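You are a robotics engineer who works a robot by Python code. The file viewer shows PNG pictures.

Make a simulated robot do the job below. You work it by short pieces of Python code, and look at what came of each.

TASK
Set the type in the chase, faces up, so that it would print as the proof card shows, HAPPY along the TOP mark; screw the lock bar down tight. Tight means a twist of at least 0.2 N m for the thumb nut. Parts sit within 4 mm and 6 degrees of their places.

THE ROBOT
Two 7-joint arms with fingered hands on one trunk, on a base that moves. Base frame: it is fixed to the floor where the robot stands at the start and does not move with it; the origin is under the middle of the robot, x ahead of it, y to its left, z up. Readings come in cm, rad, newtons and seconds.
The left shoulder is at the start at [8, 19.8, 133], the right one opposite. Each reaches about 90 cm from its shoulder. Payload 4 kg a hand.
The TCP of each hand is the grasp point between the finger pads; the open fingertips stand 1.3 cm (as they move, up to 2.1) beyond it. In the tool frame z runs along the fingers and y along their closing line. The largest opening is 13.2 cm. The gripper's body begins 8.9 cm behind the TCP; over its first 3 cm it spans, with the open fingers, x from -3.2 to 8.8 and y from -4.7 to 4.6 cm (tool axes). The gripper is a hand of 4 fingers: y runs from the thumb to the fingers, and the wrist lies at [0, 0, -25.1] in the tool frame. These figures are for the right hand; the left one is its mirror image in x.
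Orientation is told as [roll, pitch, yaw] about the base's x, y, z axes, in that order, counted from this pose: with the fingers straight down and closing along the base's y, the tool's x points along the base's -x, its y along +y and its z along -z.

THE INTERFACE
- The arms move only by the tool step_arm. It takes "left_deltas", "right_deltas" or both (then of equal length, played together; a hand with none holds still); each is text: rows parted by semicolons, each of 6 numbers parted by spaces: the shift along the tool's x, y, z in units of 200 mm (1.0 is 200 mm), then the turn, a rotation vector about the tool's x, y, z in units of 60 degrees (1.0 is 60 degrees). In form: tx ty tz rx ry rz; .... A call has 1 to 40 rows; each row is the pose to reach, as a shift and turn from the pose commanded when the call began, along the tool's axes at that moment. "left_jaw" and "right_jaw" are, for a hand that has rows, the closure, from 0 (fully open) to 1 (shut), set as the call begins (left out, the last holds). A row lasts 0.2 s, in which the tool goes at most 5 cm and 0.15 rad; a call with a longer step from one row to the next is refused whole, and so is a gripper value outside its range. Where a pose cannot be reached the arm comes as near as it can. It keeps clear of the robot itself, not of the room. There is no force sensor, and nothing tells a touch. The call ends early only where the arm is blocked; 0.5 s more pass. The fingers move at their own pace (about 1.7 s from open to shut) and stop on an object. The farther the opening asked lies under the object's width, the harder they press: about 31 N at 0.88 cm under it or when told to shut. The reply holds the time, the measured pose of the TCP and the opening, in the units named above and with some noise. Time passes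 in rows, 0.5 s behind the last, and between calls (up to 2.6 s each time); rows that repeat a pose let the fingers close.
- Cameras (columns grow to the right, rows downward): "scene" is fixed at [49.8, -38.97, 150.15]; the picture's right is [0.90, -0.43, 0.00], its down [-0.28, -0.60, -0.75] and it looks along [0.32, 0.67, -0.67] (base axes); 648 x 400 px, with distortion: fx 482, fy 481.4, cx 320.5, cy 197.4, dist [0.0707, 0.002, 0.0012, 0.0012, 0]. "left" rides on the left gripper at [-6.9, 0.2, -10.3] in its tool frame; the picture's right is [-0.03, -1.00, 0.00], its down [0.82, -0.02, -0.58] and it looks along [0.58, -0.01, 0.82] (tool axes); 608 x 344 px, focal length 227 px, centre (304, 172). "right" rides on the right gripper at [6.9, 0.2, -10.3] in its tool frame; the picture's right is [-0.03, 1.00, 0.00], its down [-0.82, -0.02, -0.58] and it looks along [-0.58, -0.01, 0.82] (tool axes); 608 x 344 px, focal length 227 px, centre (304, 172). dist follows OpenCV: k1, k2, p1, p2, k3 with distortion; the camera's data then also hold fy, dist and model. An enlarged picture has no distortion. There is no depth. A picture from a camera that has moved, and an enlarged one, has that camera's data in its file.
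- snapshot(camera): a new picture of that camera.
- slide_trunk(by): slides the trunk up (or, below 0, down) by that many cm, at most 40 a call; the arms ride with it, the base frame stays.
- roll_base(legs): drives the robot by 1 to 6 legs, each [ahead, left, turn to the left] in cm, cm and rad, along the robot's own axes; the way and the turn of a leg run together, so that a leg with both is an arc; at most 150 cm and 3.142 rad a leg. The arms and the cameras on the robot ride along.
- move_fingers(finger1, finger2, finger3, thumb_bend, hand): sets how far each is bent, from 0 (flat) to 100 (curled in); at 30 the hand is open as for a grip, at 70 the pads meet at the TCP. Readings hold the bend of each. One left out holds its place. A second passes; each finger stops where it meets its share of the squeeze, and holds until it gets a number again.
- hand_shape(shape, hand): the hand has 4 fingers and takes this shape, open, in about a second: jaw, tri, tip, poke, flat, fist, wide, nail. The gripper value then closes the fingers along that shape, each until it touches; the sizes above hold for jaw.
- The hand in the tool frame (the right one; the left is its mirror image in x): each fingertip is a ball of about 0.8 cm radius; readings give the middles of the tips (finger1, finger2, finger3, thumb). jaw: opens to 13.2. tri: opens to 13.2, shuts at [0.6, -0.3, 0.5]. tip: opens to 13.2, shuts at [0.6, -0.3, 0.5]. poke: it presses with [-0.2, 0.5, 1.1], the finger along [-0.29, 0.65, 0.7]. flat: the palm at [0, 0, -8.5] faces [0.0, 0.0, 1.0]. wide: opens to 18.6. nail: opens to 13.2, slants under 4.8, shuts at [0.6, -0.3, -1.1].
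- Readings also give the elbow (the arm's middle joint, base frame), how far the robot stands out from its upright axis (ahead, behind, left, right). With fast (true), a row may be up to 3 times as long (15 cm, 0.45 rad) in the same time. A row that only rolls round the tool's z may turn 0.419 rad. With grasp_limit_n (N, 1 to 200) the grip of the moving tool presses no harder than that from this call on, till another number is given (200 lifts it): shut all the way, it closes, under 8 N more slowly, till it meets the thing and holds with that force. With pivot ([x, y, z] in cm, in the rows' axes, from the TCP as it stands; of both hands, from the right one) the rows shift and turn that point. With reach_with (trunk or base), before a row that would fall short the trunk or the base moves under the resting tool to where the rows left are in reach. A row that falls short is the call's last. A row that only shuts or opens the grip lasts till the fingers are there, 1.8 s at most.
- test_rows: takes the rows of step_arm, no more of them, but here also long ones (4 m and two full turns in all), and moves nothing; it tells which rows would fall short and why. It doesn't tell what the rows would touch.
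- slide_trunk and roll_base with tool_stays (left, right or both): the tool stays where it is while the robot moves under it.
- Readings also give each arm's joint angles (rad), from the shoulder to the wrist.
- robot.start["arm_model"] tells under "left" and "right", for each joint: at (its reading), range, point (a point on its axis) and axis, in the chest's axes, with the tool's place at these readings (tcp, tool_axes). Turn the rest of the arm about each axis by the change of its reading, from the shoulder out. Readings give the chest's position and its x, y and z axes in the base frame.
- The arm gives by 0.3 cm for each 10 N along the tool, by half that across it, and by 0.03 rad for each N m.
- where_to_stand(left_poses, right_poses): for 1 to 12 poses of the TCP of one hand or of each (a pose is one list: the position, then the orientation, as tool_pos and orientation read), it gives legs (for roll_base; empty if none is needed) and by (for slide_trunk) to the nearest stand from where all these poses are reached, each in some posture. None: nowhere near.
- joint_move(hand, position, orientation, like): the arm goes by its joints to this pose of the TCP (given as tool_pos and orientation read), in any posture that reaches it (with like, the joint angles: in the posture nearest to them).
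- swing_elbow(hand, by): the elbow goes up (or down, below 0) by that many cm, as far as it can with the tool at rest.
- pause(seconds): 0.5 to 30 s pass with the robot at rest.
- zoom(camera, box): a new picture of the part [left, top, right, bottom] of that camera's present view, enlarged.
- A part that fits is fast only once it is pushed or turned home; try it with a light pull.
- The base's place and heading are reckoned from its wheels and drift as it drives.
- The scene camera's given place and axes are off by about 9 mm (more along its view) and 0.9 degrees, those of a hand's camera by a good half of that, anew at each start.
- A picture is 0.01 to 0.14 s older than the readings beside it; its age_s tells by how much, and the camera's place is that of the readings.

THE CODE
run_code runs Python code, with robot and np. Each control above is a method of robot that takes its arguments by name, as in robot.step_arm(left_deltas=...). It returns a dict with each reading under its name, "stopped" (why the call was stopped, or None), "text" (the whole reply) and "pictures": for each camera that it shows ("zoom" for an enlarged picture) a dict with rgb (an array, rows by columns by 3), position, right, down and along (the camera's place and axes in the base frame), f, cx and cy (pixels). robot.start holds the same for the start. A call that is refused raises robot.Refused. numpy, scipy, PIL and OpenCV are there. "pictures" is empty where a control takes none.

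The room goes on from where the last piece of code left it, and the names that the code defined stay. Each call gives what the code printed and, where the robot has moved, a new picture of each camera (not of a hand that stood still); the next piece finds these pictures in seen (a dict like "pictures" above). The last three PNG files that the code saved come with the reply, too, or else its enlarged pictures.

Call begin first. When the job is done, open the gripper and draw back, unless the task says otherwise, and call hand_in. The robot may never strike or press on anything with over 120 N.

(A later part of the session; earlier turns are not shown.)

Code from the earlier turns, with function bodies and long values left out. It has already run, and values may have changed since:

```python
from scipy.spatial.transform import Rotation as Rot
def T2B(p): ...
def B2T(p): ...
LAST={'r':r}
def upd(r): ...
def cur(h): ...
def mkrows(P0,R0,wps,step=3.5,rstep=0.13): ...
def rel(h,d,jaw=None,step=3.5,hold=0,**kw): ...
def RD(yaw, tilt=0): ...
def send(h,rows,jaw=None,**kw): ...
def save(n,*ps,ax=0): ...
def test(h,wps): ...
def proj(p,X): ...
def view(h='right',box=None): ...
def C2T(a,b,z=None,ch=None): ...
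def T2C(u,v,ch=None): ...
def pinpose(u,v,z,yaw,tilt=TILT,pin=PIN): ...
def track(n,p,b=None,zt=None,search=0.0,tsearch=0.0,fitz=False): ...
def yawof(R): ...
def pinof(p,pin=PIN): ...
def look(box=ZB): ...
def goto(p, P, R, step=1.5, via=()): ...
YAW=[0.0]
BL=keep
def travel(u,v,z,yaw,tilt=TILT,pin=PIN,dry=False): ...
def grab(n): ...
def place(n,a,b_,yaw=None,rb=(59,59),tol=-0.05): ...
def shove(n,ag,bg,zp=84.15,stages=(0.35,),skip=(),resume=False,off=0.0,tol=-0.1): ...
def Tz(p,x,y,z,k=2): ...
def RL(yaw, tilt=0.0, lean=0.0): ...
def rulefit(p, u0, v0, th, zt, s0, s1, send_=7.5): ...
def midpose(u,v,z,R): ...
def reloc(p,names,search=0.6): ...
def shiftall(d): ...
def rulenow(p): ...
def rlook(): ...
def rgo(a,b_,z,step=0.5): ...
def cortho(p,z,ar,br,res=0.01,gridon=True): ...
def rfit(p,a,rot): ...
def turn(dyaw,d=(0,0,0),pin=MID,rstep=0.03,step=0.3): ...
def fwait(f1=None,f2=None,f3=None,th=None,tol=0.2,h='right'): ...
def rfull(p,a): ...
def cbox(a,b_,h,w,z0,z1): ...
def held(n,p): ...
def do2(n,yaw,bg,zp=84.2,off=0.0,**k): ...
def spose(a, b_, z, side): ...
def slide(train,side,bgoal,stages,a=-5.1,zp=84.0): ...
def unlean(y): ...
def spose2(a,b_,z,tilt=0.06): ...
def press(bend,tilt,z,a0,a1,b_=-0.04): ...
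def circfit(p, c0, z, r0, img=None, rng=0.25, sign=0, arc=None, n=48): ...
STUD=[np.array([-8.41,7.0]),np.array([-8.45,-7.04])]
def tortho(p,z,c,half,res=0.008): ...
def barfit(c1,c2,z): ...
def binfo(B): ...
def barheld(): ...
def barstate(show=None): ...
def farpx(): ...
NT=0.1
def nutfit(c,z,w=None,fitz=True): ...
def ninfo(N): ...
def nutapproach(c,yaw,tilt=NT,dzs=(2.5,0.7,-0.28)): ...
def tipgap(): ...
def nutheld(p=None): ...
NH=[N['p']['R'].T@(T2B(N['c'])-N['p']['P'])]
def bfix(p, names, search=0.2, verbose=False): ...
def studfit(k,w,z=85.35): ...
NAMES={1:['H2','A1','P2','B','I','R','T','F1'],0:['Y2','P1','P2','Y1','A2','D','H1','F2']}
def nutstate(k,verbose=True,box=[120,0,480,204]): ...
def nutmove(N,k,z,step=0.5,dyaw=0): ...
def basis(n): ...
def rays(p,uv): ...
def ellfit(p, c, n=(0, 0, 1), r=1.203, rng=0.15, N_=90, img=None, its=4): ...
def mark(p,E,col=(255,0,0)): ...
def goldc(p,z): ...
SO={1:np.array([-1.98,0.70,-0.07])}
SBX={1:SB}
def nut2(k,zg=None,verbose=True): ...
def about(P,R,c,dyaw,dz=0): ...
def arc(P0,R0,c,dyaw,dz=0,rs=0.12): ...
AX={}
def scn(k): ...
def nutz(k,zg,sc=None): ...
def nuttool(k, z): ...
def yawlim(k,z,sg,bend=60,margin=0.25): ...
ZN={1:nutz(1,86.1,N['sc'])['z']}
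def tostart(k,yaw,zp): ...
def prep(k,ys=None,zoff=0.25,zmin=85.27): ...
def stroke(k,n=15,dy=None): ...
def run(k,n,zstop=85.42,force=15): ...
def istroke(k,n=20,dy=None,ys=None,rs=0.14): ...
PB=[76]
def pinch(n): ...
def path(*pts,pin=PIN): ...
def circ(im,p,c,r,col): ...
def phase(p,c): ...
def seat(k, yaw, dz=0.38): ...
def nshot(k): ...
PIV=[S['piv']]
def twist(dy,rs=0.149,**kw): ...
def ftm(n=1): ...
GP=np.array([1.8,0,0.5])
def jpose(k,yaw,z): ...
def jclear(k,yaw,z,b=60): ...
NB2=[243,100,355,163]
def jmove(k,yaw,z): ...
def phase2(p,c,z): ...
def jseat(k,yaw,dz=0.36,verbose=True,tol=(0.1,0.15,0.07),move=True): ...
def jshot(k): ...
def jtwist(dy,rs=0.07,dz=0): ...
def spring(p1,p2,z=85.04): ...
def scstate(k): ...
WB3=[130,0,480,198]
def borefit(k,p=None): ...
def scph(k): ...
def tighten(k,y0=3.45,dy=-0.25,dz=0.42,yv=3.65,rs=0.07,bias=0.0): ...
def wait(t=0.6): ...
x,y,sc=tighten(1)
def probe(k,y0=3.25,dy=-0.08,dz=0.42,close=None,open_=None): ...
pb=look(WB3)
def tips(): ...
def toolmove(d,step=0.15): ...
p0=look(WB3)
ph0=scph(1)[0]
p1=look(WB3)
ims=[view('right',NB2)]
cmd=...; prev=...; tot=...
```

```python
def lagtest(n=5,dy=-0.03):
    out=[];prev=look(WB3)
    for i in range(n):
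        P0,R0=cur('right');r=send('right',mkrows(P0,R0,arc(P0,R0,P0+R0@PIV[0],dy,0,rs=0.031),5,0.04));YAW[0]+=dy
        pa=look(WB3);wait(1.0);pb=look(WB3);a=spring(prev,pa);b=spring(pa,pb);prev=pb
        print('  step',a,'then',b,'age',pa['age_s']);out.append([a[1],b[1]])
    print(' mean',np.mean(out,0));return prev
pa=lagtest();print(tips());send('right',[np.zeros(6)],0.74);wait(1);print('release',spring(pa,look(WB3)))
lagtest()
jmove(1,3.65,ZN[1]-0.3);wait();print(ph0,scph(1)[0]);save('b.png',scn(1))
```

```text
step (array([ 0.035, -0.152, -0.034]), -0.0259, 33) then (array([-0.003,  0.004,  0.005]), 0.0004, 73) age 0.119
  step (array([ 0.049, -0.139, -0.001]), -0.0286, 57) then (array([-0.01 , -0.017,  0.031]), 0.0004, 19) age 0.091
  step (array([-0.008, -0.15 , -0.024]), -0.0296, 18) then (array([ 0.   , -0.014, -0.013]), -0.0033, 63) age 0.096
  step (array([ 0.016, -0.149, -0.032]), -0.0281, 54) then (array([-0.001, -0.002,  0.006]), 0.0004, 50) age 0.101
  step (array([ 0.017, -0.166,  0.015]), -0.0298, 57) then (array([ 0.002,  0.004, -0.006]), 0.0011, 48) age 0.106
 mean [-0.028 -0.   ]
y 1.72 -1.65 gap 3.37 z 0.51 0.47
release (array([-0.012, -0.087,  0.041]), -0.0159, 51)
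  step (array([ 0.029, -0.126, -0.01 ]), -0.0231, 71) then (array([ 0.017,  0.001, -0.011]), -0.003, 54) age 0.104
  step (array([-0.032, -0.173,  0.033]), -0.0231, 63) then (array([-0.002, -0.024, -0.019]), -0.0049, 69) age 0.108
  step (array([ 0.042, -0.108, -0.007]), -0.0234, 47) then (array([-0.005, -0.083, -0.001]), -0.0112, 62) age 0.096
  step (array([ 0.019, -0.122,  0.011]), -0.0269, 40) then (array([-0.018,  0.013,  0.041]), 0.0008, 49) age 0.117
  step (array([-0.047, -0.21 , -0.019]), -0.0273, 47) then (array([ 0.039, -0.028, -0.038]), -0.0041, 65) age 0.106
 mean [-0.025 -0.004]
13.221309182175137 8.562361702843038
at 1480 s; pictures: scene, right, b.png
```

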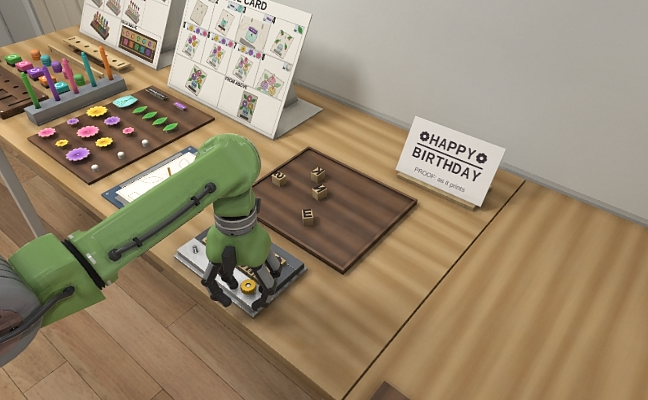

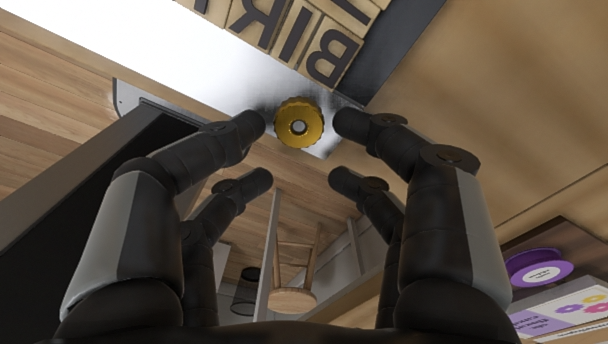

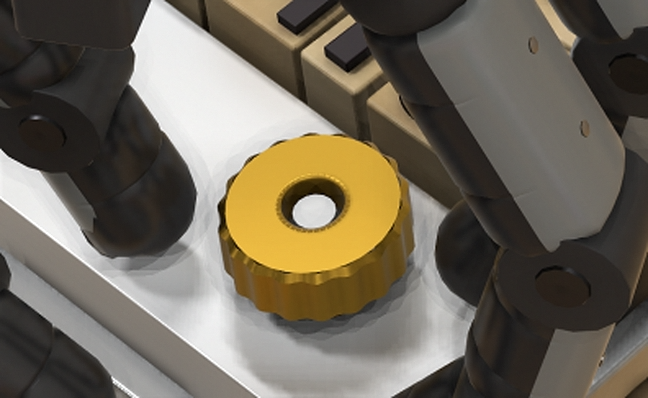

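```python
def firm(k,y0=3.4,dy=-0.21,dz=0.48,yv=3.65,wig=0.5):
    p=jseat(k,y0,dz,tol=(0.06,0.15,0.07),verbose=False)
    send('right',[np.zeros(6)],1.0,grasp_limit_n=200);wait(1.2)
    for d_ in (wig,-wig,-wig,wig):toolmove([0,d_,0]);wait(1.0)
    prev=look(WB3);tot=0;n=int(round(abs(dy)/0.03));t0=tips()
    for i in range(n):
        P0,R0=cur('right');send('right',mkrows(P0,R0,arc(P0,R0,P0+R0@PIV[0],dy/n,0,rs=0.035),5,0.04));YAW[0]+=dy/n;wait(0.5)
        pa=look(WB3);tot+=spring(prev,pa)[1];prev=pa
    t1=tips();send('right',[np.zeros(6)],0.74);wait(1);sp=spring(pa,look(WB3))
    jmove(k,yv,ZN[k]-dz+0.15);wait();ph,sc=scph(k)
    print('pivot',PIV[0],t0,'|',t1,'\n  turned %.4f of %.2f, release'%(tot,dy),sp,'= %.2f Nm, phase %.1f'%(-sp[1]/0.03,ph));return sc
for i in range(2):sc=firm(1)
print(nutz(1,ZN[1],sc)['lat']);save('b.png',sc)
```

```text
Traceback (most recent call last):
  File "code165", line 12, in <module>
    for i in range(2):sc=firm(1)
                         ~~~~^^^
  File "code165", line 10, in firm
    jmove(k,yv,ZN[k]-dz+0.15);wait();ph,sc=scph(k)
    ~~~~~^^^^^^^^^^^^^^^^^^^^
  File "code152", line 8, in jmove
    if r['stopped'] or np.linalg.norm(cur('right')[0]-w[-1][0])>0.5:raise RuntimeError('short')
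                                                                    ^^^^^^^^^^^^^^^^^^^^^^^^^^^
RuntimeError: short
at 1506 s; pictures: scene, right, 2777_zoom.png, 2780_zoom.png, 2783_zoom.png
```

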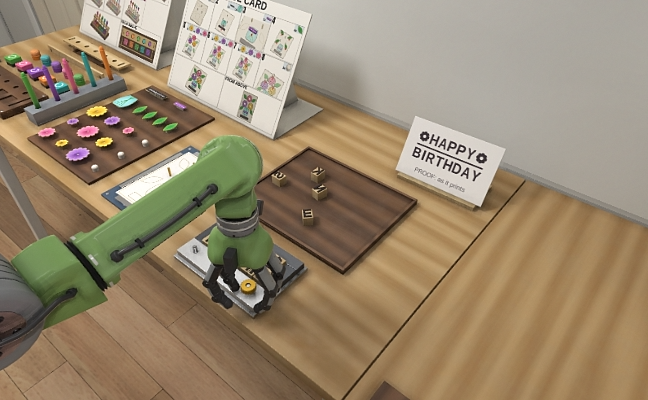

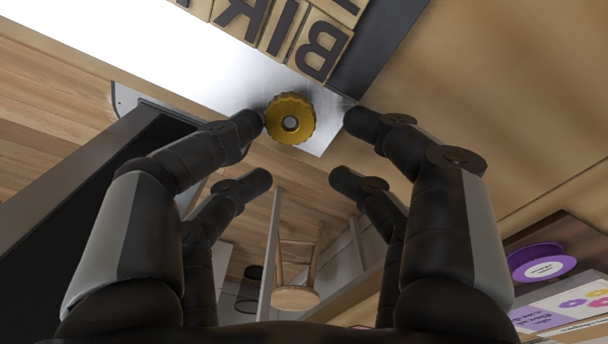

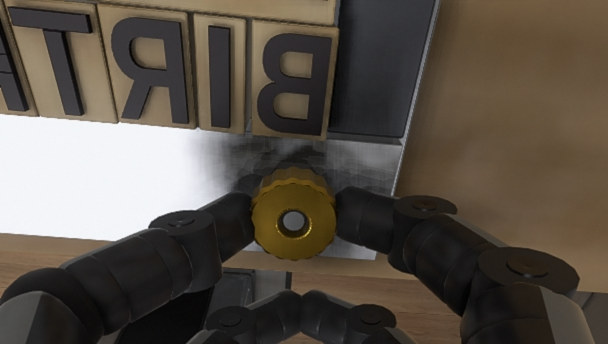

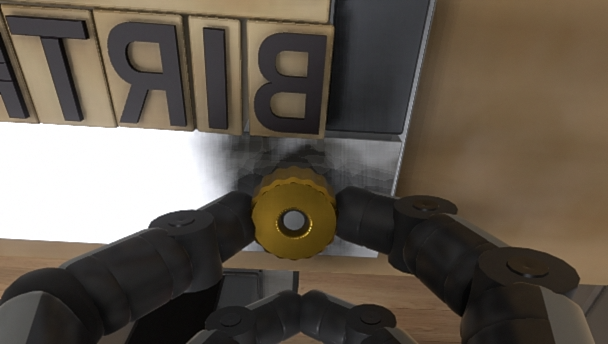

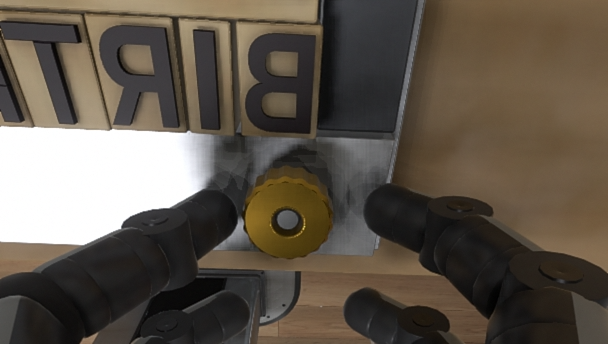

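```python
print('\n'.join(l for l in LAST['r']['text'].split('\n') if not l.startswith('left')))
P0,R0=cur('right');print(B2T(P0+R0@GP),AX[1],yawof(R0));wait();c,r,q,p=borefit(1);print(c,r,q,pinof(p,GP));ph,sc=scph(1);print(ph,nutz(1,ZN[1],sc)['lat']);save('b.png',sc);save('a.png',p)
```

```text
t: 1506.1
right_tool_pos: [61.7, 10.11, 85.76]
right_orientation: [0.003, -0.069, -2.204]
right_width: 3.63
right_shape: jaw
right_bend: [56.0, 60.0, 60.0, 59.0]
right_fingertips: [[1.79, 3.17, 0.6], [-1.78, 2.45, 0.52], [-1.81, -2.47, 0.5], [1.79, -2.58, 0.42]]
right_joint angles: [0.068, -0.845, 1.398, 1.14, 2.337, 2.176, -2.909]
right_elbow: [33.82, 0.94, 110.82]
right joints allow a turn about the tool's z of: [6.283, -0.175]
trunk travel left (down, up): [-75.4, 8.6]
robot x, y, heading: [18.66, 15.51, 0.434]
stands out: [46.1, 27.5, 62.8, 29.5]
chest position: [19.05, 15.4, 134.27]
chest axes: [[0.9079, 0.4193, 0.0002], [-0.4193, 0.9079, 0.0014], [0.0004, -0.0013, 1.0]]
[ 61.661 -16.356  85.137] [ 61.75 -15.83] 3.6383921435817426
[ 61.661 -15.885] 0.30013076579720305 1.0 [ 61.567 -16.467  85.068]
3.8267821061006884 -0.035980599829834675
at 1507 s; pictures: scene, b.png, a.png
```

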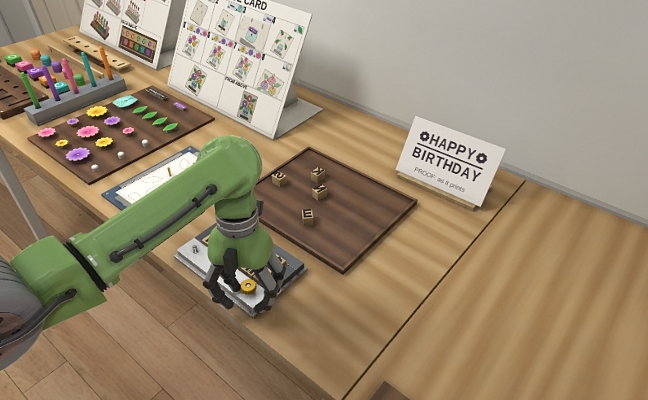

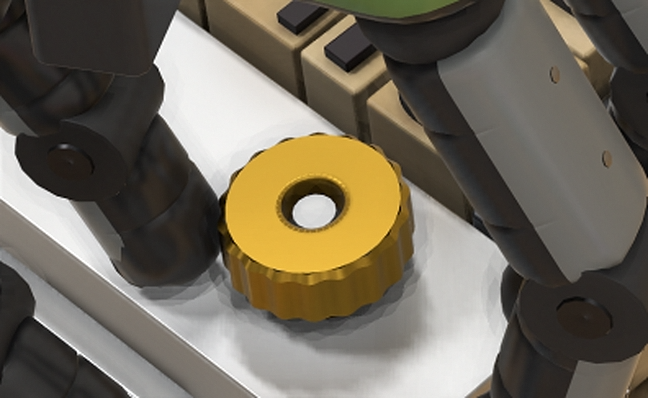

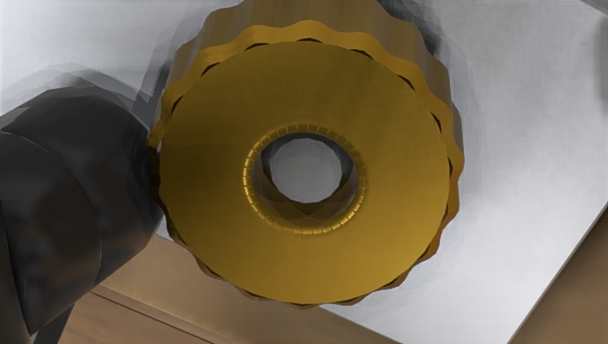

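```python
send('right',[np.zeros(6)],0.62);wait();print(LAST['r']['right_fingertips'],B2T(cur('right')[0]+cur('right')[1]@GP))
rel('right',[0,0,0.8],step=0.3);wait();send('right',[np.zeros(6)],0.74);wait();print(LAST['r']['right_fingertips'],B2T(cur('right')[0]+cur('right')[1]@GP),LAST['r']['chest position'])
ph,sc=scph(1);print(ph,nutz(1,ZN[1],sc)['lat']);save('b.png',sc)
```

```text
[[1.83, 3.32, 0.5], [-1.8, 3.25, 0.48], [-1.86, -3.28, 0.59], [1.79, -3.27, 0.52]] [ 61.845 -15.82   85.163]
[[1.78, 2.45, 0.46], [-1.85, 2.48, 0.51], [-1.8, -2.51, 0.55], [1.8, -2.45, 0.45]] [ 61.905 -15.671  85.983] [18.93, 15.69, 134.23]
3.8737805310022435 -0.03676690813161331
at 1512 s; pictures: scene, right, b.png
```

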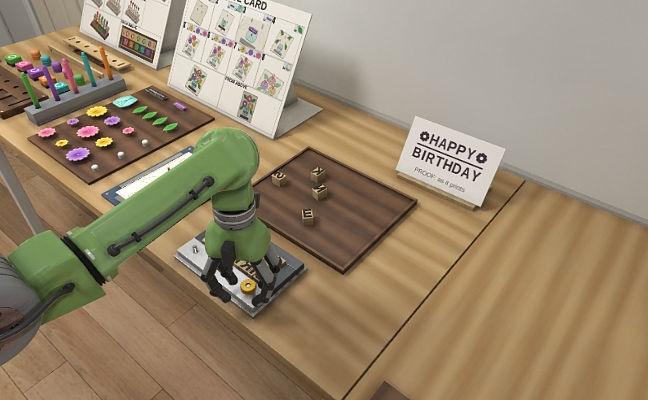

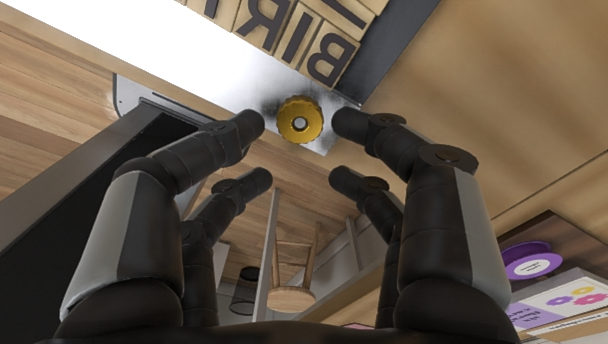

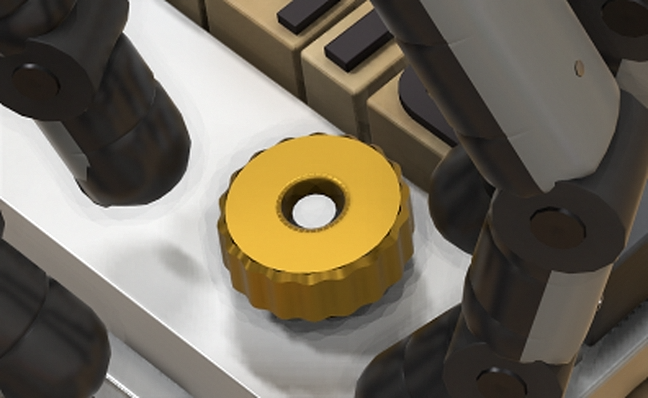

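```python
def firm(k,y0=3.4,dy=-0.18,dz=0.42,yv=3.65,wig=0.5):
    p=jseat(k,y0,dz,tol=(0.06,0.15,0.06),verbose=False)
    send('right',[np.zeros(6)],1.0,grasp_limit_n=200);wait(1.2)
    if wig:
        for d_ in (wig,-wig,-wig,wig):toolmove([0,d_,0]);wait(1.0)
    prev=look(WB3);tot=0;n=int(round(abs(dy)/0.03));t0=tips()
    for i in range(n):
        P0,R0=cur('right');send('right',mkrows(P0,R0,arc(P0,R0,P0+R0@PIV[0],dy/n,0,rs=0.035),5,0.04));YAW[0]+=dy/n;wait(0.5)
        pa=look(WB3);tot+=spring(prev,pa)[1];prev=pa
    t1=tips();send('right',[np.zeros(6)],0.72);wait(1);sp=spring(pa,look(WB3))
    print('pivot',PIV[0],t0,'|',t1,'|',tips(),'\n  turned %.4f of %.2f, release'%(tot,dy),sp,'= %.2f Nm'%(-sp[1]/0.03))
    rel('right',[0,0,0.6],step=0.3);send('right',[np.zeros(6)],0.74);jmove(k,yv,ZN[k]+0.15);wait();ph,sc=scph(k);print('  phase %.1f'%ph);return sc
sc=firm(1)
print(nutz(1,ZN[1],sc)['lat']);save('b.png',sc)
```

```text
pivot [1.742 0.026 0.141] y 1.72 -1.59 gap 3.31 z 0.54 0.37 | y 1.67 -1.69 gap 3.36 z 0.43 0.40 | y 2.66 -2.67 gap 5.33 z 0.49 0.57 
  turned -0.1672 of -0.18, release (array([ 0.018, -0.159,  0.05 ]), -0.0116, 59) = 0.39 Nm
  phase 1.3
-0.036297820534578175
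at 1536 s; pictures: scene, right, b.png
```

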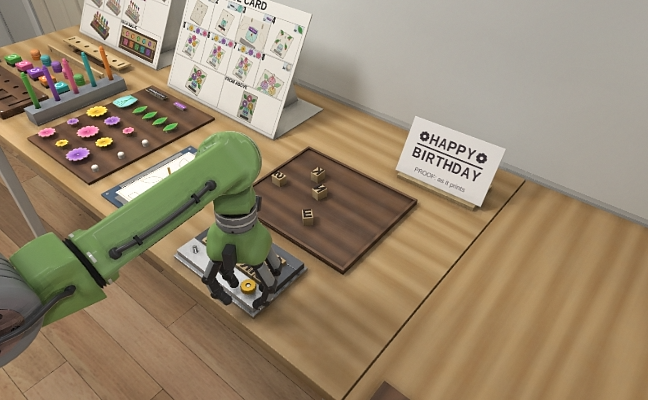

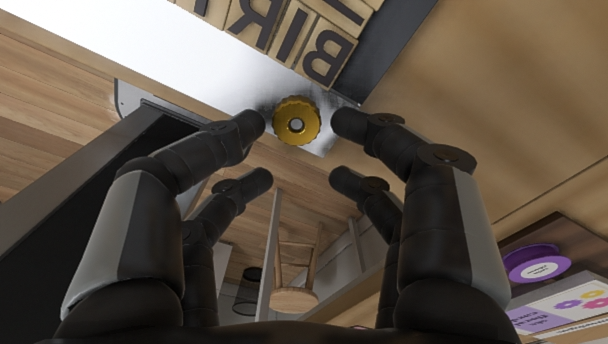

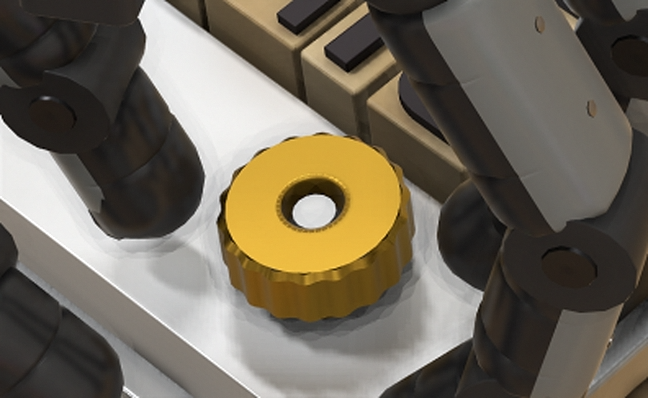

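```python
RIGHT_PH=1.3
jmove(1,3.4,88);travel(66,-14,91,np.pi,NT,GP)
fwait(0,59,59,0,tol=0.3)
travel(67,-14,94,np.pi,NT)
r=upd(robot.roll_base(legs=[[10,14,0]]));print('\n'.join(l for l in r['text'].split('\n') if l.startswith(('robot x','chest p','right_tool','left_tool','stop'))),r['stopped'])
wait();print(B2T(cur('right')[0]),B2T(cur('left')[0]))
p=look([100,60,500,286]);save('a.png',p)
print(bfix(p,['H2','A1','P2','P1','Y2','F2','F1'],search=0.8,verbose=True))
```

```text
left_tool_pos: [-0.55, 85.01, 94.84]
right_tool_pos: [71.16, 33.76, 94.58]
robot x, y, heading: [22.02, 32.89, 0.437]
chest position: [22.01, 32.82, 134.67] None
[78.609 -0.004 94.67 ] [35.691 77.069 94.91 ]
   H2 0.91 [-0.013  0.073  0.717]
   A1 0.65 [ 0.001  0.079 -0.296]
   P2 0.16 [ 0.631  0.673 -7.109]
   P1 0.48 [ 0.484 -0.488  5.54 ]
   Y2 0.44 [0.006 0.083 1.561]
   F2 0.94 [0.007 0.057 0.343]
   F1 0.82 [-0.061  0.064  0.963]
(array([-0.003,  0.065,  0.53 ]), 2)
at 1544 s; pictures: scene, right, left, a.png
```

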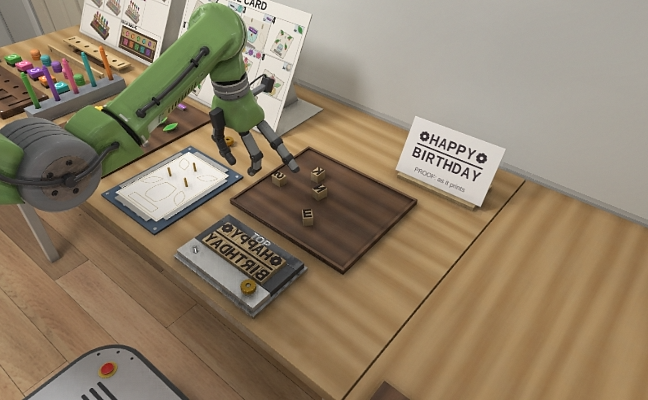

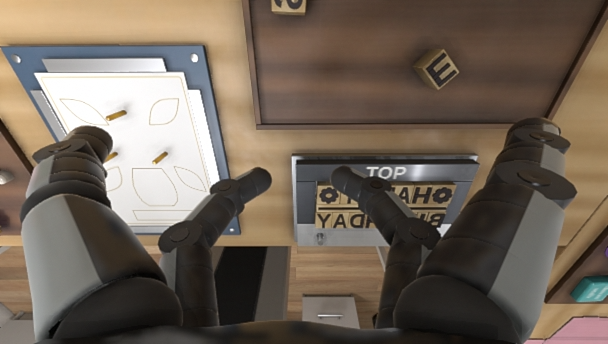

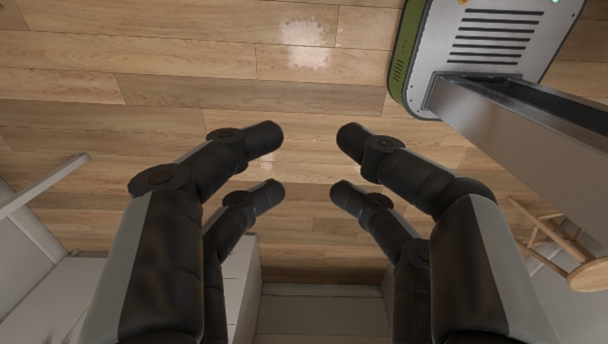

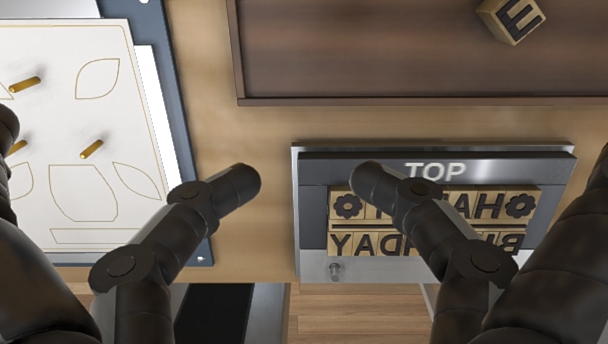

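```python
for b in ([80,0,94,1.5,NT],[83,8,93,0.0,NT]):
    t=travel(*b,dry=True);print(t)
    if not t.startswith('every'):break
    travel(*b)
wait();print(LAST['r']['right_joint angles'],LAST['r']['chest position'])
```

```text
every row is in reach
every row is in reach
[-0.192, -0.115, 0.991, 1.093, 1.85, 2.878, 0.447] [22.02, 32.56, 134.97]
at 1551 s; pictures: scene, right
```

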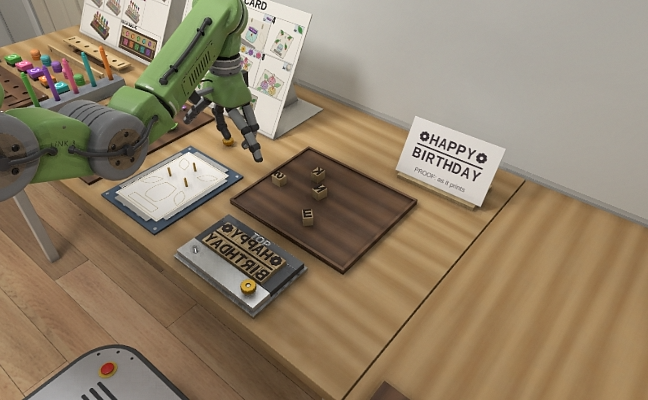

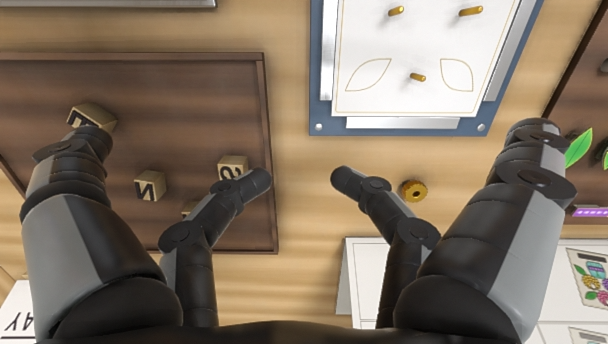

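```python
w=dict(look(),f=226.9,cx=304.,cy=172.)
def onp(p,u,v,z):
    d=rays(p,np.array([[u,v]],float))[0];o=B2T(p['position']);return o+d*(z-o[2])/d[2]
w=view('right')
for nm,px,z in [('nut',(416,191),83.6),('card',(346,238),82),('card',(500,238),82),('board',(550,118),82.6),('board',(603,10),82.6),('jig',(488,134),82.4),('jig',(309,134),82.4),('pin',(425,79),84.5),('leaf',(590,132),83)]:print(nm,onp(w,*px,z))
c0=onp(w,416,191,83.6)
N=nutfit(c0,83.6,w);print(N['c'],N['r'],N['q']);NL=N['c'].copy();NL[2]=83.6
print(test('right',path([NL[0]-1,NL[1],92,0,NT],[NL[0],NL[1],83.3,0,NT])))
save('a.png',N['p'])
```

```text
nut [90.424 20.606 83.6  ]
card [99.352 13.642 82.   ]
card [99.595 34.792 82.   ]
board [82.598 32.297 82.6  ]
board [73.928 31.968 82.6  ]
jig [84.235 27.059 82.4  ]
jig [83.916  8.652 82.4  ]
pin [78.495 18.296 84.5  ]
leaf [83.965 36.527 83.   ]
[89.867 19.959 84.878] 1.280426119585105 0.7222222222222222
every row is in reach
at 1551 s; pictures: scene, a.png
```

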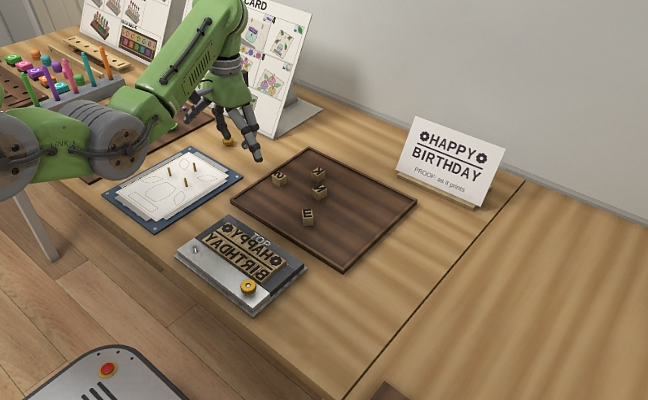

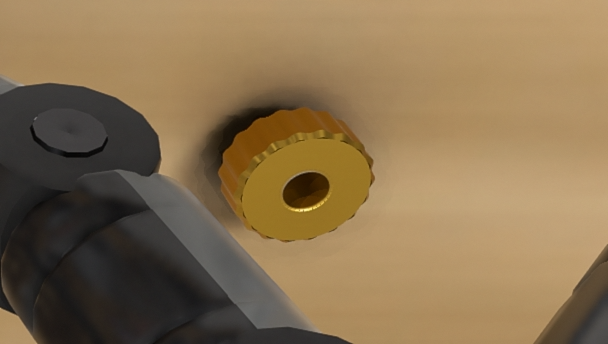

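```python
NL=np.array([90.42,20.6,83.6])
travel(NL[0]-0.5,NL[1],92,0,NT);travel(NL[0],NL[1],86.3,0,NT);wait()
def nutm(c):
    N=nutfit(c,c[2],fitz=False);c1,n1,q1,E=ellfit(N['p'],N['c'],rng=0.08);pin=pinof(N['p'])
    print('plane',N['c'],'r %.3f q %.2f | free'%(N['r'],N['q']),c1,n1,'q %.2f'%q1,'| pin',pin);N['E']=E;N['c1']=c1;return N
N=nutm(NL);save('a.png',mark(N['p'],N['E']))
```

```text
plane [90.817 20.948 83.6  ] r 1.185 q 0.97 | free [90.925 20.943 83.4  ] [0.001 0.001] q 0.99 | pin [90.443 20.78  86.398]
at 1554 s; pictures: scene, right, a.png
```

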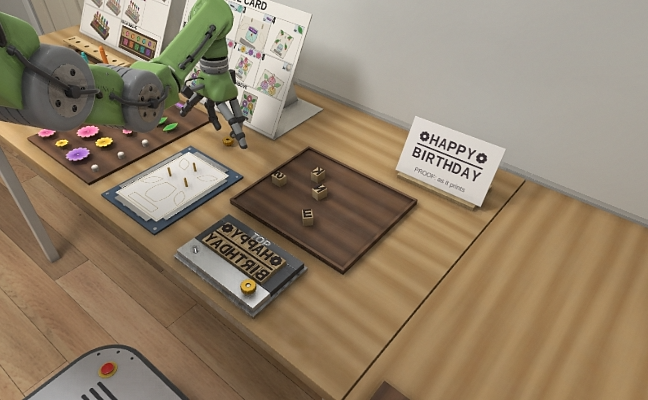

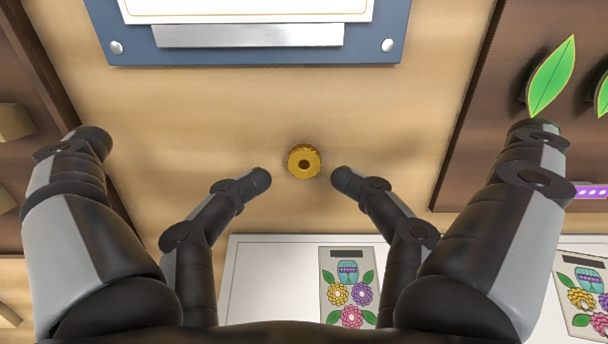

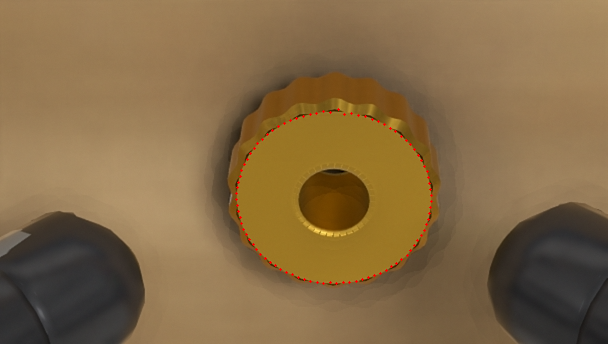

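```python
NL=N['c1'].copy()
for dz in (0.8,-0.22):
    P,R=pinpose(*N['c1'][:2],N['c1'][2]+dz,0,NT);h=pinof(N['p'])[2]-(N['c1'][2]+dz)
    goto(N['p'],P,R,step=0.8 if dz>0 else 0.3,via=[(P+[0,0,h],R)]);wait();N=nutm(NL)
    if np.linalg.norm(N['c1']-NL)>0.4:break
print(N['p']['R'].T@(T2B(N['c1'])-N['p']['P']),LAST['r']['right_fingertips'])
save('a.png',mark(N['p'],N['E']))
```

```text
plane [91.074 20.879 83.4  ] r 1.208 q 1.00 | free [91.031 20.882 83.475] [0.003 0.002] q 0.99 | pin [91.028 20.907 84.361]
plane [91.01  20.886 83.4  ] r 1.201 q 0.99 | free [91.009 20.886 83.401] [ 0.002 -0.001] q 0.98 | pin [90.99  20.778 83.18 ]
[-1.796  0.108  0.278] [[1.79, 10.44, -1.35], [-1.74, 2.64, 0.44], [-1.86, -2.62, 0.5], [1.8, -9.75, -1.07]]
at 1558 s; pictures: scene, right, a.png
```

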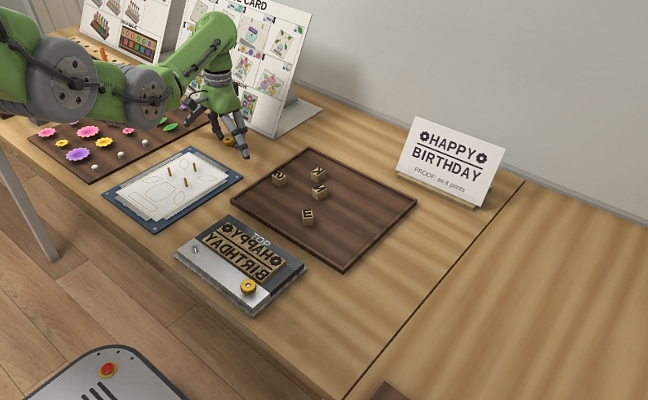

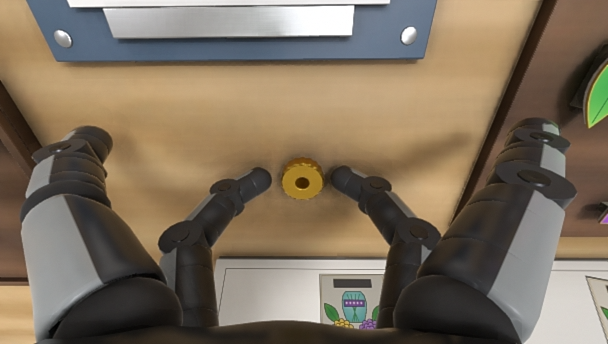

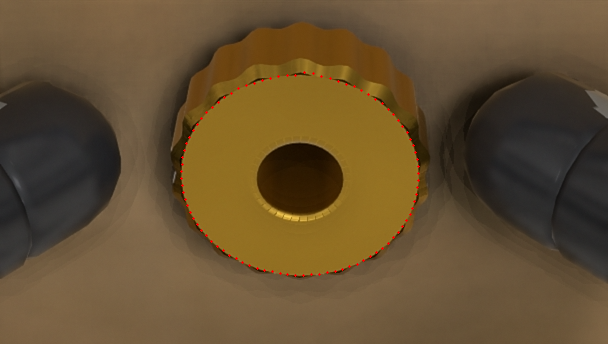

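```python
PB[0]=70;pinch(20);wait();print(tipgap(),LAST['r']['right_fingertips'])
rel('right',[0,0,1.2],step=0.4);wait()
NH[0]=np.array([-1.8,tipgap()[2],0.35]);N=nutheld();c1,n1,q1,E=ellfit(N['p'],N['c'],rng=0.08);print(c1,n1,q1,NH[0],tipgap())
save('a.png',mark(N['p'],E))
```

```text
(np.float64(3.5700000000000003), np.float64(0.845), np.float64(0.025000000000000022)) [[1.79, 10.44, -1.35], [-1.8, 1.81, 0.88], [-1.78, -1.76, 0.81], [1.8, -9.58, -0.86]]
[90.856 20.832 84.272] [0.005 0.037] 0.9888888888888889 [-1.793  0.068  0.521] (np.float64(3.5700000000000003), np.float64(0.845), np.float64(0.025000000000000022))
at 1562 s; pictures: scene, right, a.png
```

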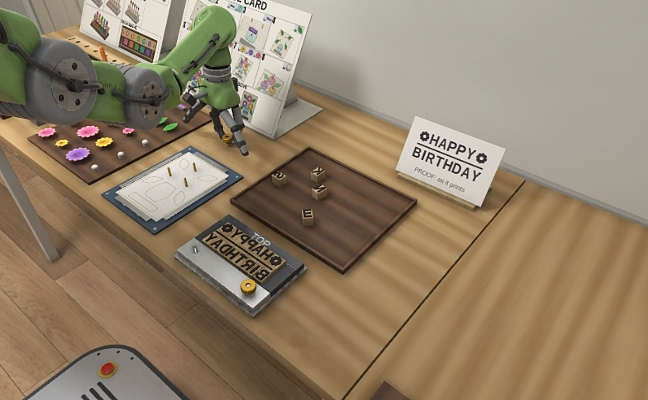

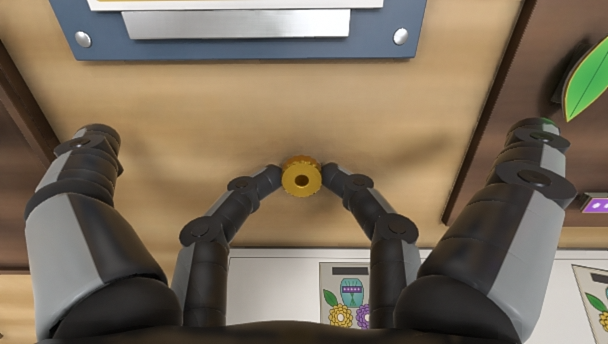

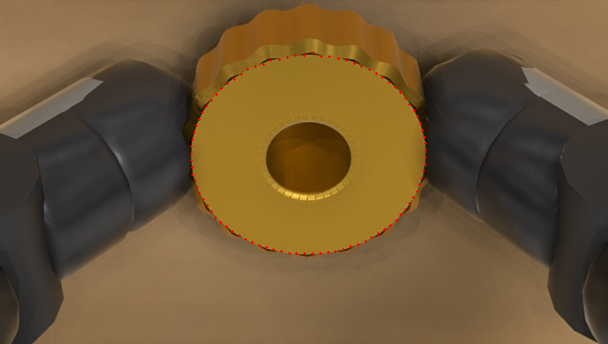

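```python
ok=True
for b in ([NL[0]-0.5,NL[1],92,0,NT],[82,4,93,0,NT],[80,0,93,1.6,NT],[80,-2,93,np.pi,NT]):
    t=travel(*b,dry=True);print(t)
    if not t.startswith('every'):ok=False;break
    travel(*b)
if ok:
    r=upd(robot.roll_base(legs=[[-10,0,0]]));print(r['stopped'],r['robot x, y, heading'],r['chest position'],r['right_joint angles'],tipgap())
    s=C2T(*STUD[0]);print(travel(s[0],s[1],90,np.pi,NT,NH[0],dry=True))
```

```text
every row is in reach
every row is in reach
every row is in reach
every row is in reach
None [12.83, 28.02, 0.432] [12.63, 28.26, 134.62] [0.051, -0.527, 1.496, 0.887, 2.381, 2.189, -2.402] (np.float64(3.5700000000000003), np.float64(0.845), np.float64(0.025000000000000022))
every row is in reach
at 1572 s; pictures: scene, right, left
```

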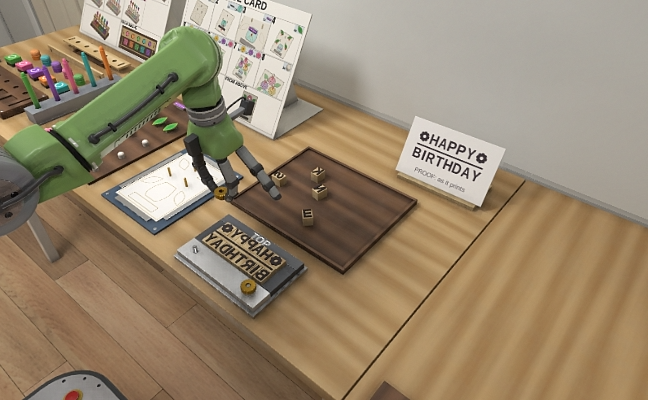

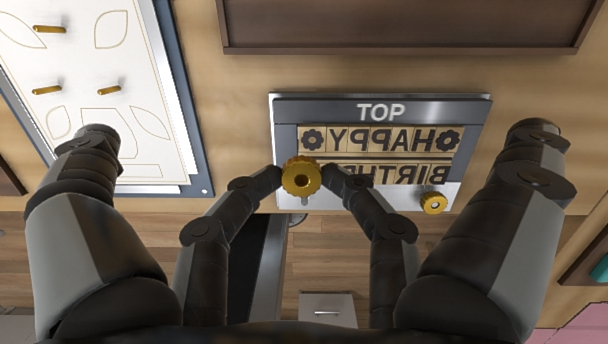

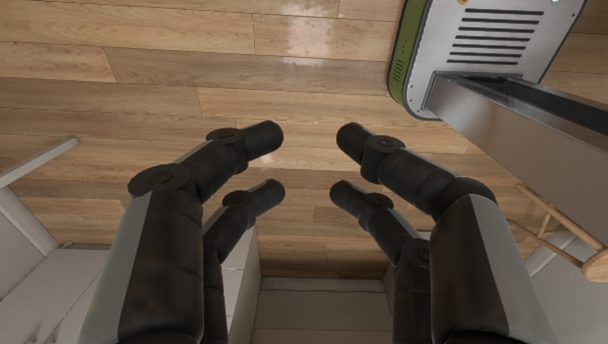

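```python
SBX[0]=[174,229,216,262];sc0=view('scene',SBX[0])
s=C2T(*STUD[0]);travel(s[0],s[1],90,np.pi,NT,NH[0]);wait()
p=look([190,10,510,190]);d=reloc(p,['F2','Y2','P1','P2','Y1','A2','D','H1','T']);print(d);shiftall(d)
w=dict(p,f=226.9,cx=304.,cy=172.)
c,r_,q,ps=studfit(0,w,85.37);print('stud',c,T2C(*c),r_,q)
N=nutheld(p);c1,n1,q1,E=ellfit(N['p'],N['c'],rng=0.08);print(N['c'],c1,n1,q1,NH[0])
g=np.r_[c,85.37]+SO[1];print(proj(sc0,T2B(g)))
c2,r2,q2=circfit(sc0,g[:2],g[2],0.3,rng=0.2);print(c2-g[:2],r2,q2)
save('a.png',tortho(ps,85.37,c,1.5),tortho(sc0,g[2],g,1.5),ax=1);save('b.png',sc0)
```

```text
Y2 0.95 -0.1 -0.11 -0.5
  P1 0.93 -0.13 -0.11 -0.8
  P2 0.96 -0.14 -0.11 -0.6
  Y1 0.97 -0.1 -0.08 -1.3
  A2 0.99 -0.13 -0.06 -0.8
  D 0.95 -0.14 -0.04 -0.0
  H1 0.96 -0.16 0.06 -0.8
  T 0.95 -0.14 0.12 -0.1
[-0.13  -0.044]
stud [61.813 -1.906] [-8.394  6.908] 0.3144295874885221 0.8125
[62.023 -1.902 90.128] [61.988 -1.9   90.063] [ 0.004 -0.039] 0.9222222222222223 [-1.745  0.068  0.461]
[[322.289 205.073]]
[-0.055  0.099] 0.29644081748837087 0.9166666666666666
at 1574 s; pictures: scene, right, a.png, b.png
```

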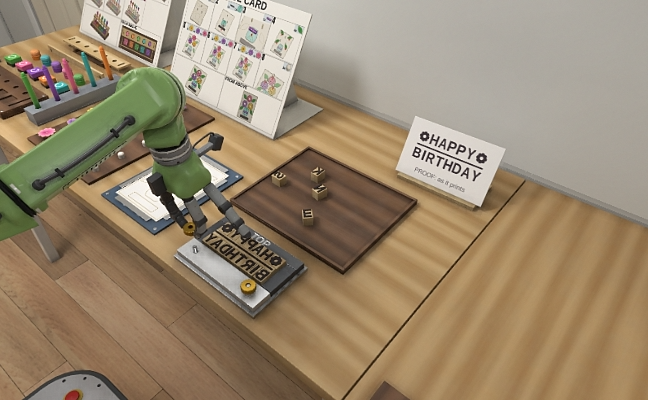

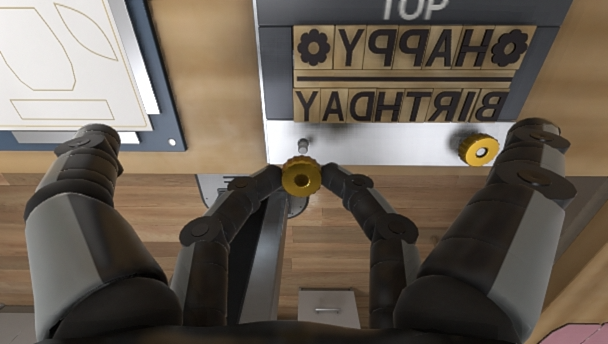

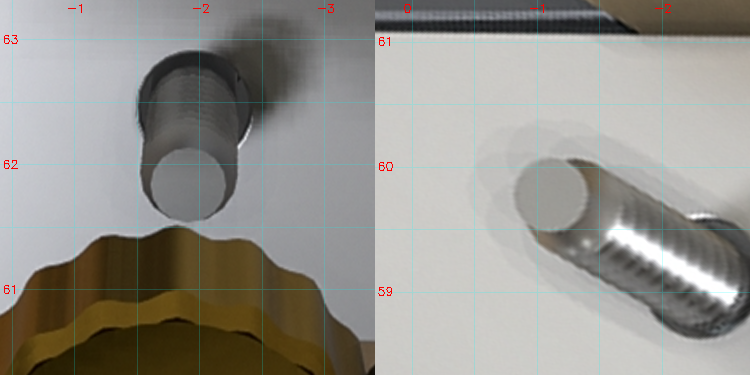

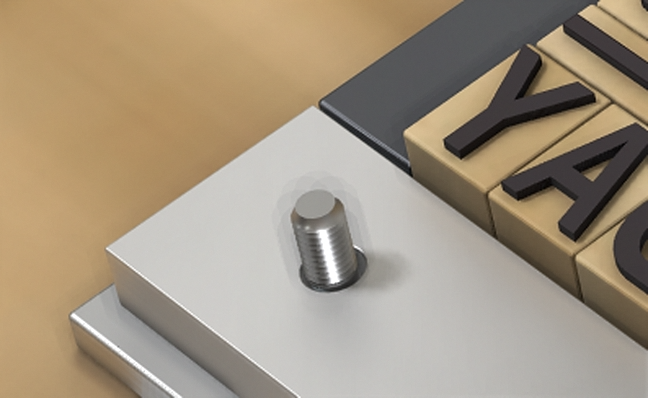

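```python
shiftall([0.005,-0.066])
for m in ['Y1','A2','D','H1','T']:
    b=track(m,p,search=0.4);print(m,round(b['sc'],2),round(b['u']-BL[m]['u'],2),round(b['v']-BL[m]['v'],2))
    if b['sc']>0.9:BL[m]['v']=b['v']
STUD[0]=tuple(T2C(*c));print(STUD[0])
SO[0]=SO[1]+np.r_[c2-g[:2],0]
NAMES[0]=['Y2','P1','P2','Y1','A2','D','H1','F2']
N=nut2(0) if False else nutstate(0)
nutmove(N,0,87.3,step=0.8,dyaw=0.3);wait();N=nut2(0)
save('a.png',N['w']);save('b.png',N['sc'])
```

```text
Y1 0.97 0.03 0.03
A2 0.99 -0.0 0.04
D 0.95 -0.02 0.07
H1 0.96 -0.03 0.16
T 0.95 -0.02 0.23
(np.float64(-8.400723659379747), np.float64(6.9742216660386225))
nut off a 0.212 b 0.008 z 90.13 | fix [0.008 0.003 0.671] 7 q 0.90 NH [-1.743  0.068  0.458] gap [3.57  0.845 0.025] yaw 3.145
off [-0.002  0.142] z 87.182 tilt [ 0.04  -0.022] [ 0.029 -0.044] q 0.86 0.94 miss 0.09 NH [-1.877 -0.012  0.547] gap [3.57  0.845 0.025] yaw 3.435
at 1576 s; pictures: scene, right, a.png, b.png
```

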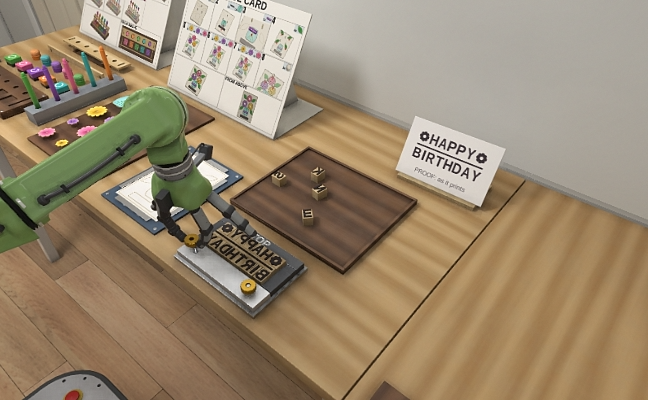

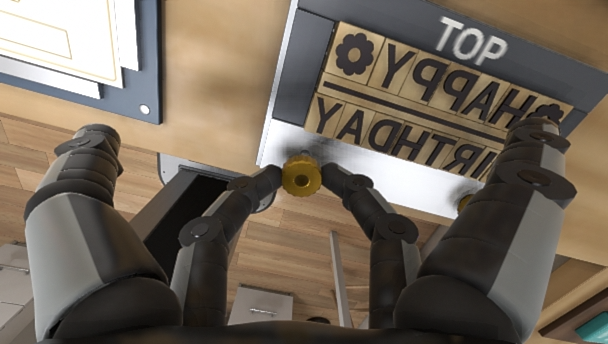

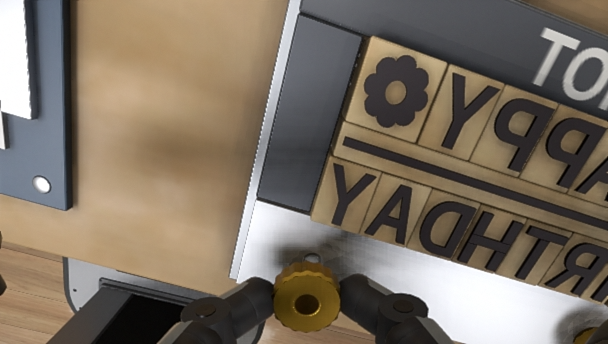

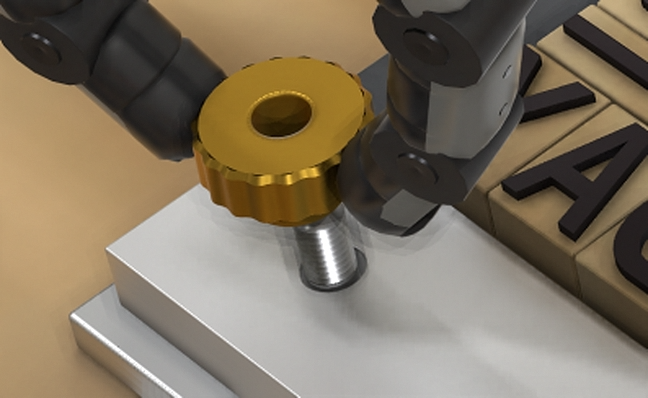

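```python
def level(N):
    n=T2B(np.r_[N['n'],1.]);n/=np.linalg.norm(n);ax=np.cross(n,[0,0,1.]);Rr=Rot.from_rotvec(ax).as_matrix()
    P0,R0=cur('right');c=P0+R0@NH[0];send('right',mkrows(P0,R0,[(c+Rr@(P0-c),Rr@R0)],0.3,0.03));wait()
level(N);N=nut2(0)
nutmove(N,0,86.95,step=0.2);wait();N=nut2(0);ims=[N['sc']]
save('b.png',*ims,ax=1)
```

```text
off [0.028 0.181] z 87.203 tilt [0.012 0.007] [-0.023 -0.014] q 0.86 0.93 miss 0.07 NH [-1.838  0.01   0.511] gap [3.57  0.845 0.025] yaw 3.436
off [-0.028  0.065] z 86.843 tilt [0.007 0.003] [-0.009 -0.012] q 0.88 0.92 miss 0.00 NH [-1.813  0.067  0.541] gap [3.57  0.845 0.025] yaw 3.436
at 1579 s; pictures: scene, right, b.png
```

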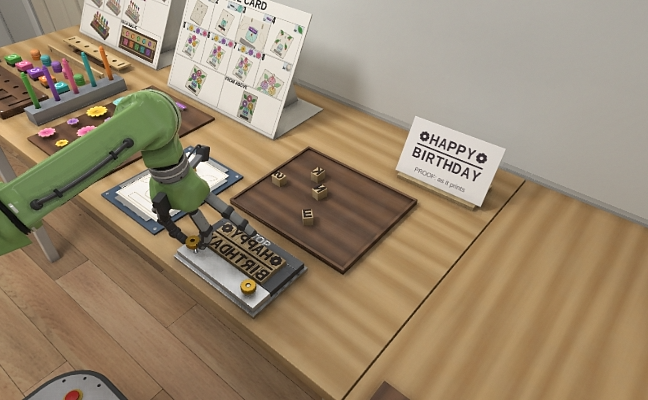

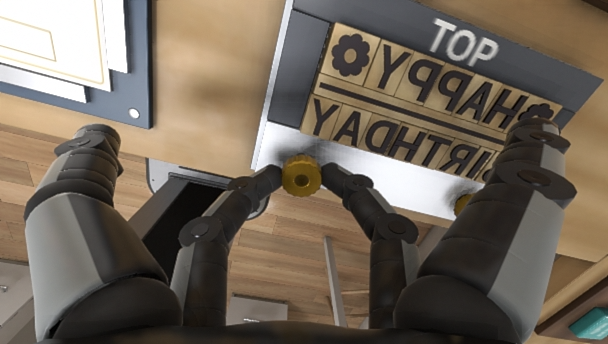

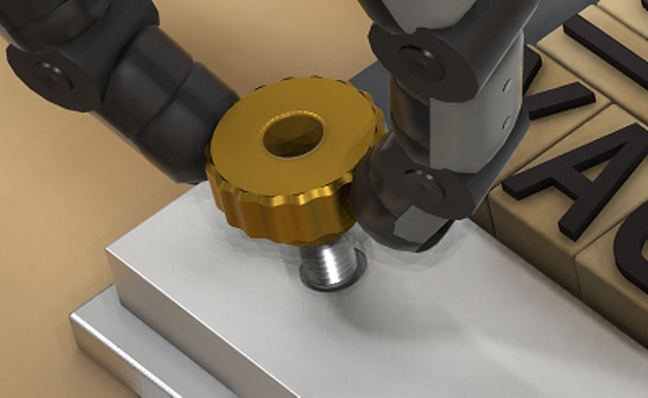

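```python
ims=[]
for i in range(6):
    z0=N['c'][2];s=C2T(*STUD[0]);d=np.clip(s-N['c'][:2],-0.1,0.1)*0.6
    rel('right',T2B([d[0],d[1],-0.2]),step=0.1);wait();N=nut2(0);ims.append(N['sc']);print('   pin',pinof(N['p']))
    if np.abs(N['n']).max()>0.07 or (N['c'][2]<86.25 and N['c'][2]>z0-0.05) or pinof(N['p'])[2]<85.9:break
save('b.png',*ims[-2:],ax=1)
```

```text
off [-0.089  0.014] z 86.760 tilt [-0.023  0.001] [-0.042 -0.024] q 0.87 0.92 miss 0.01 NH [-1.794  0.056  0.492] gap [3.57  0.845 0.025] yaw 3.436
   pin [61.703 -1.839 86.749]
off [ 0.15  -0.107] z 86.502 tilt [0.007 0.011] [ 0.059 -0.011] q 0.90 0.82 miss 0.07 NH [-1.84   0.004  0.516] gap [3.57  0.845 0.025] yaw 3.436
   pin [61.996 -2.001 86.523]
off [-0.026  0.049] z 86.252 tilt [ 0.005 -0.004] [-0.011 -0.013] q 0.88 0.93 miss 0.03 NH [-1.816  0.087  0.571] gap [3.57  0.845 0.025] yaw 3.434
   pin [61.768 -1.769 86.321]
off [-0.002  0.066] z 86.044 tilt [-0.031 -0.012] [-0.041 -0.024] q 0.88 0.91 miss 0.03 NH [-1.809  0.047  0.502] gap [3.57  0.845 0.025] yaw 3.435
   pin [61.806 -1.793 86.046]
off [0.059 0.078] z 85.971 tilt [0.031 0.   ] [ 0.005 -0.015] q 0.82 0.94 miss 0.01 NH [-1.837  0.064  0.58 ] gap [3.57  0.845 0.025] yaw 3.438
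   pin [61.879 -1.757 86.053]
off [ 0.016 -0.012] z 86.068 tilt [0.025 0.01 ] [ 0.005 -0.015] q 0.84 0.93 miss 0.01 NH [-1.752  0.058  0.424] gap [3.61  0.855 0.005] yaw 3.438
   pin [61.775 -1.877 85.985]
at 1588 s; pictures: scene, right, b.png
```

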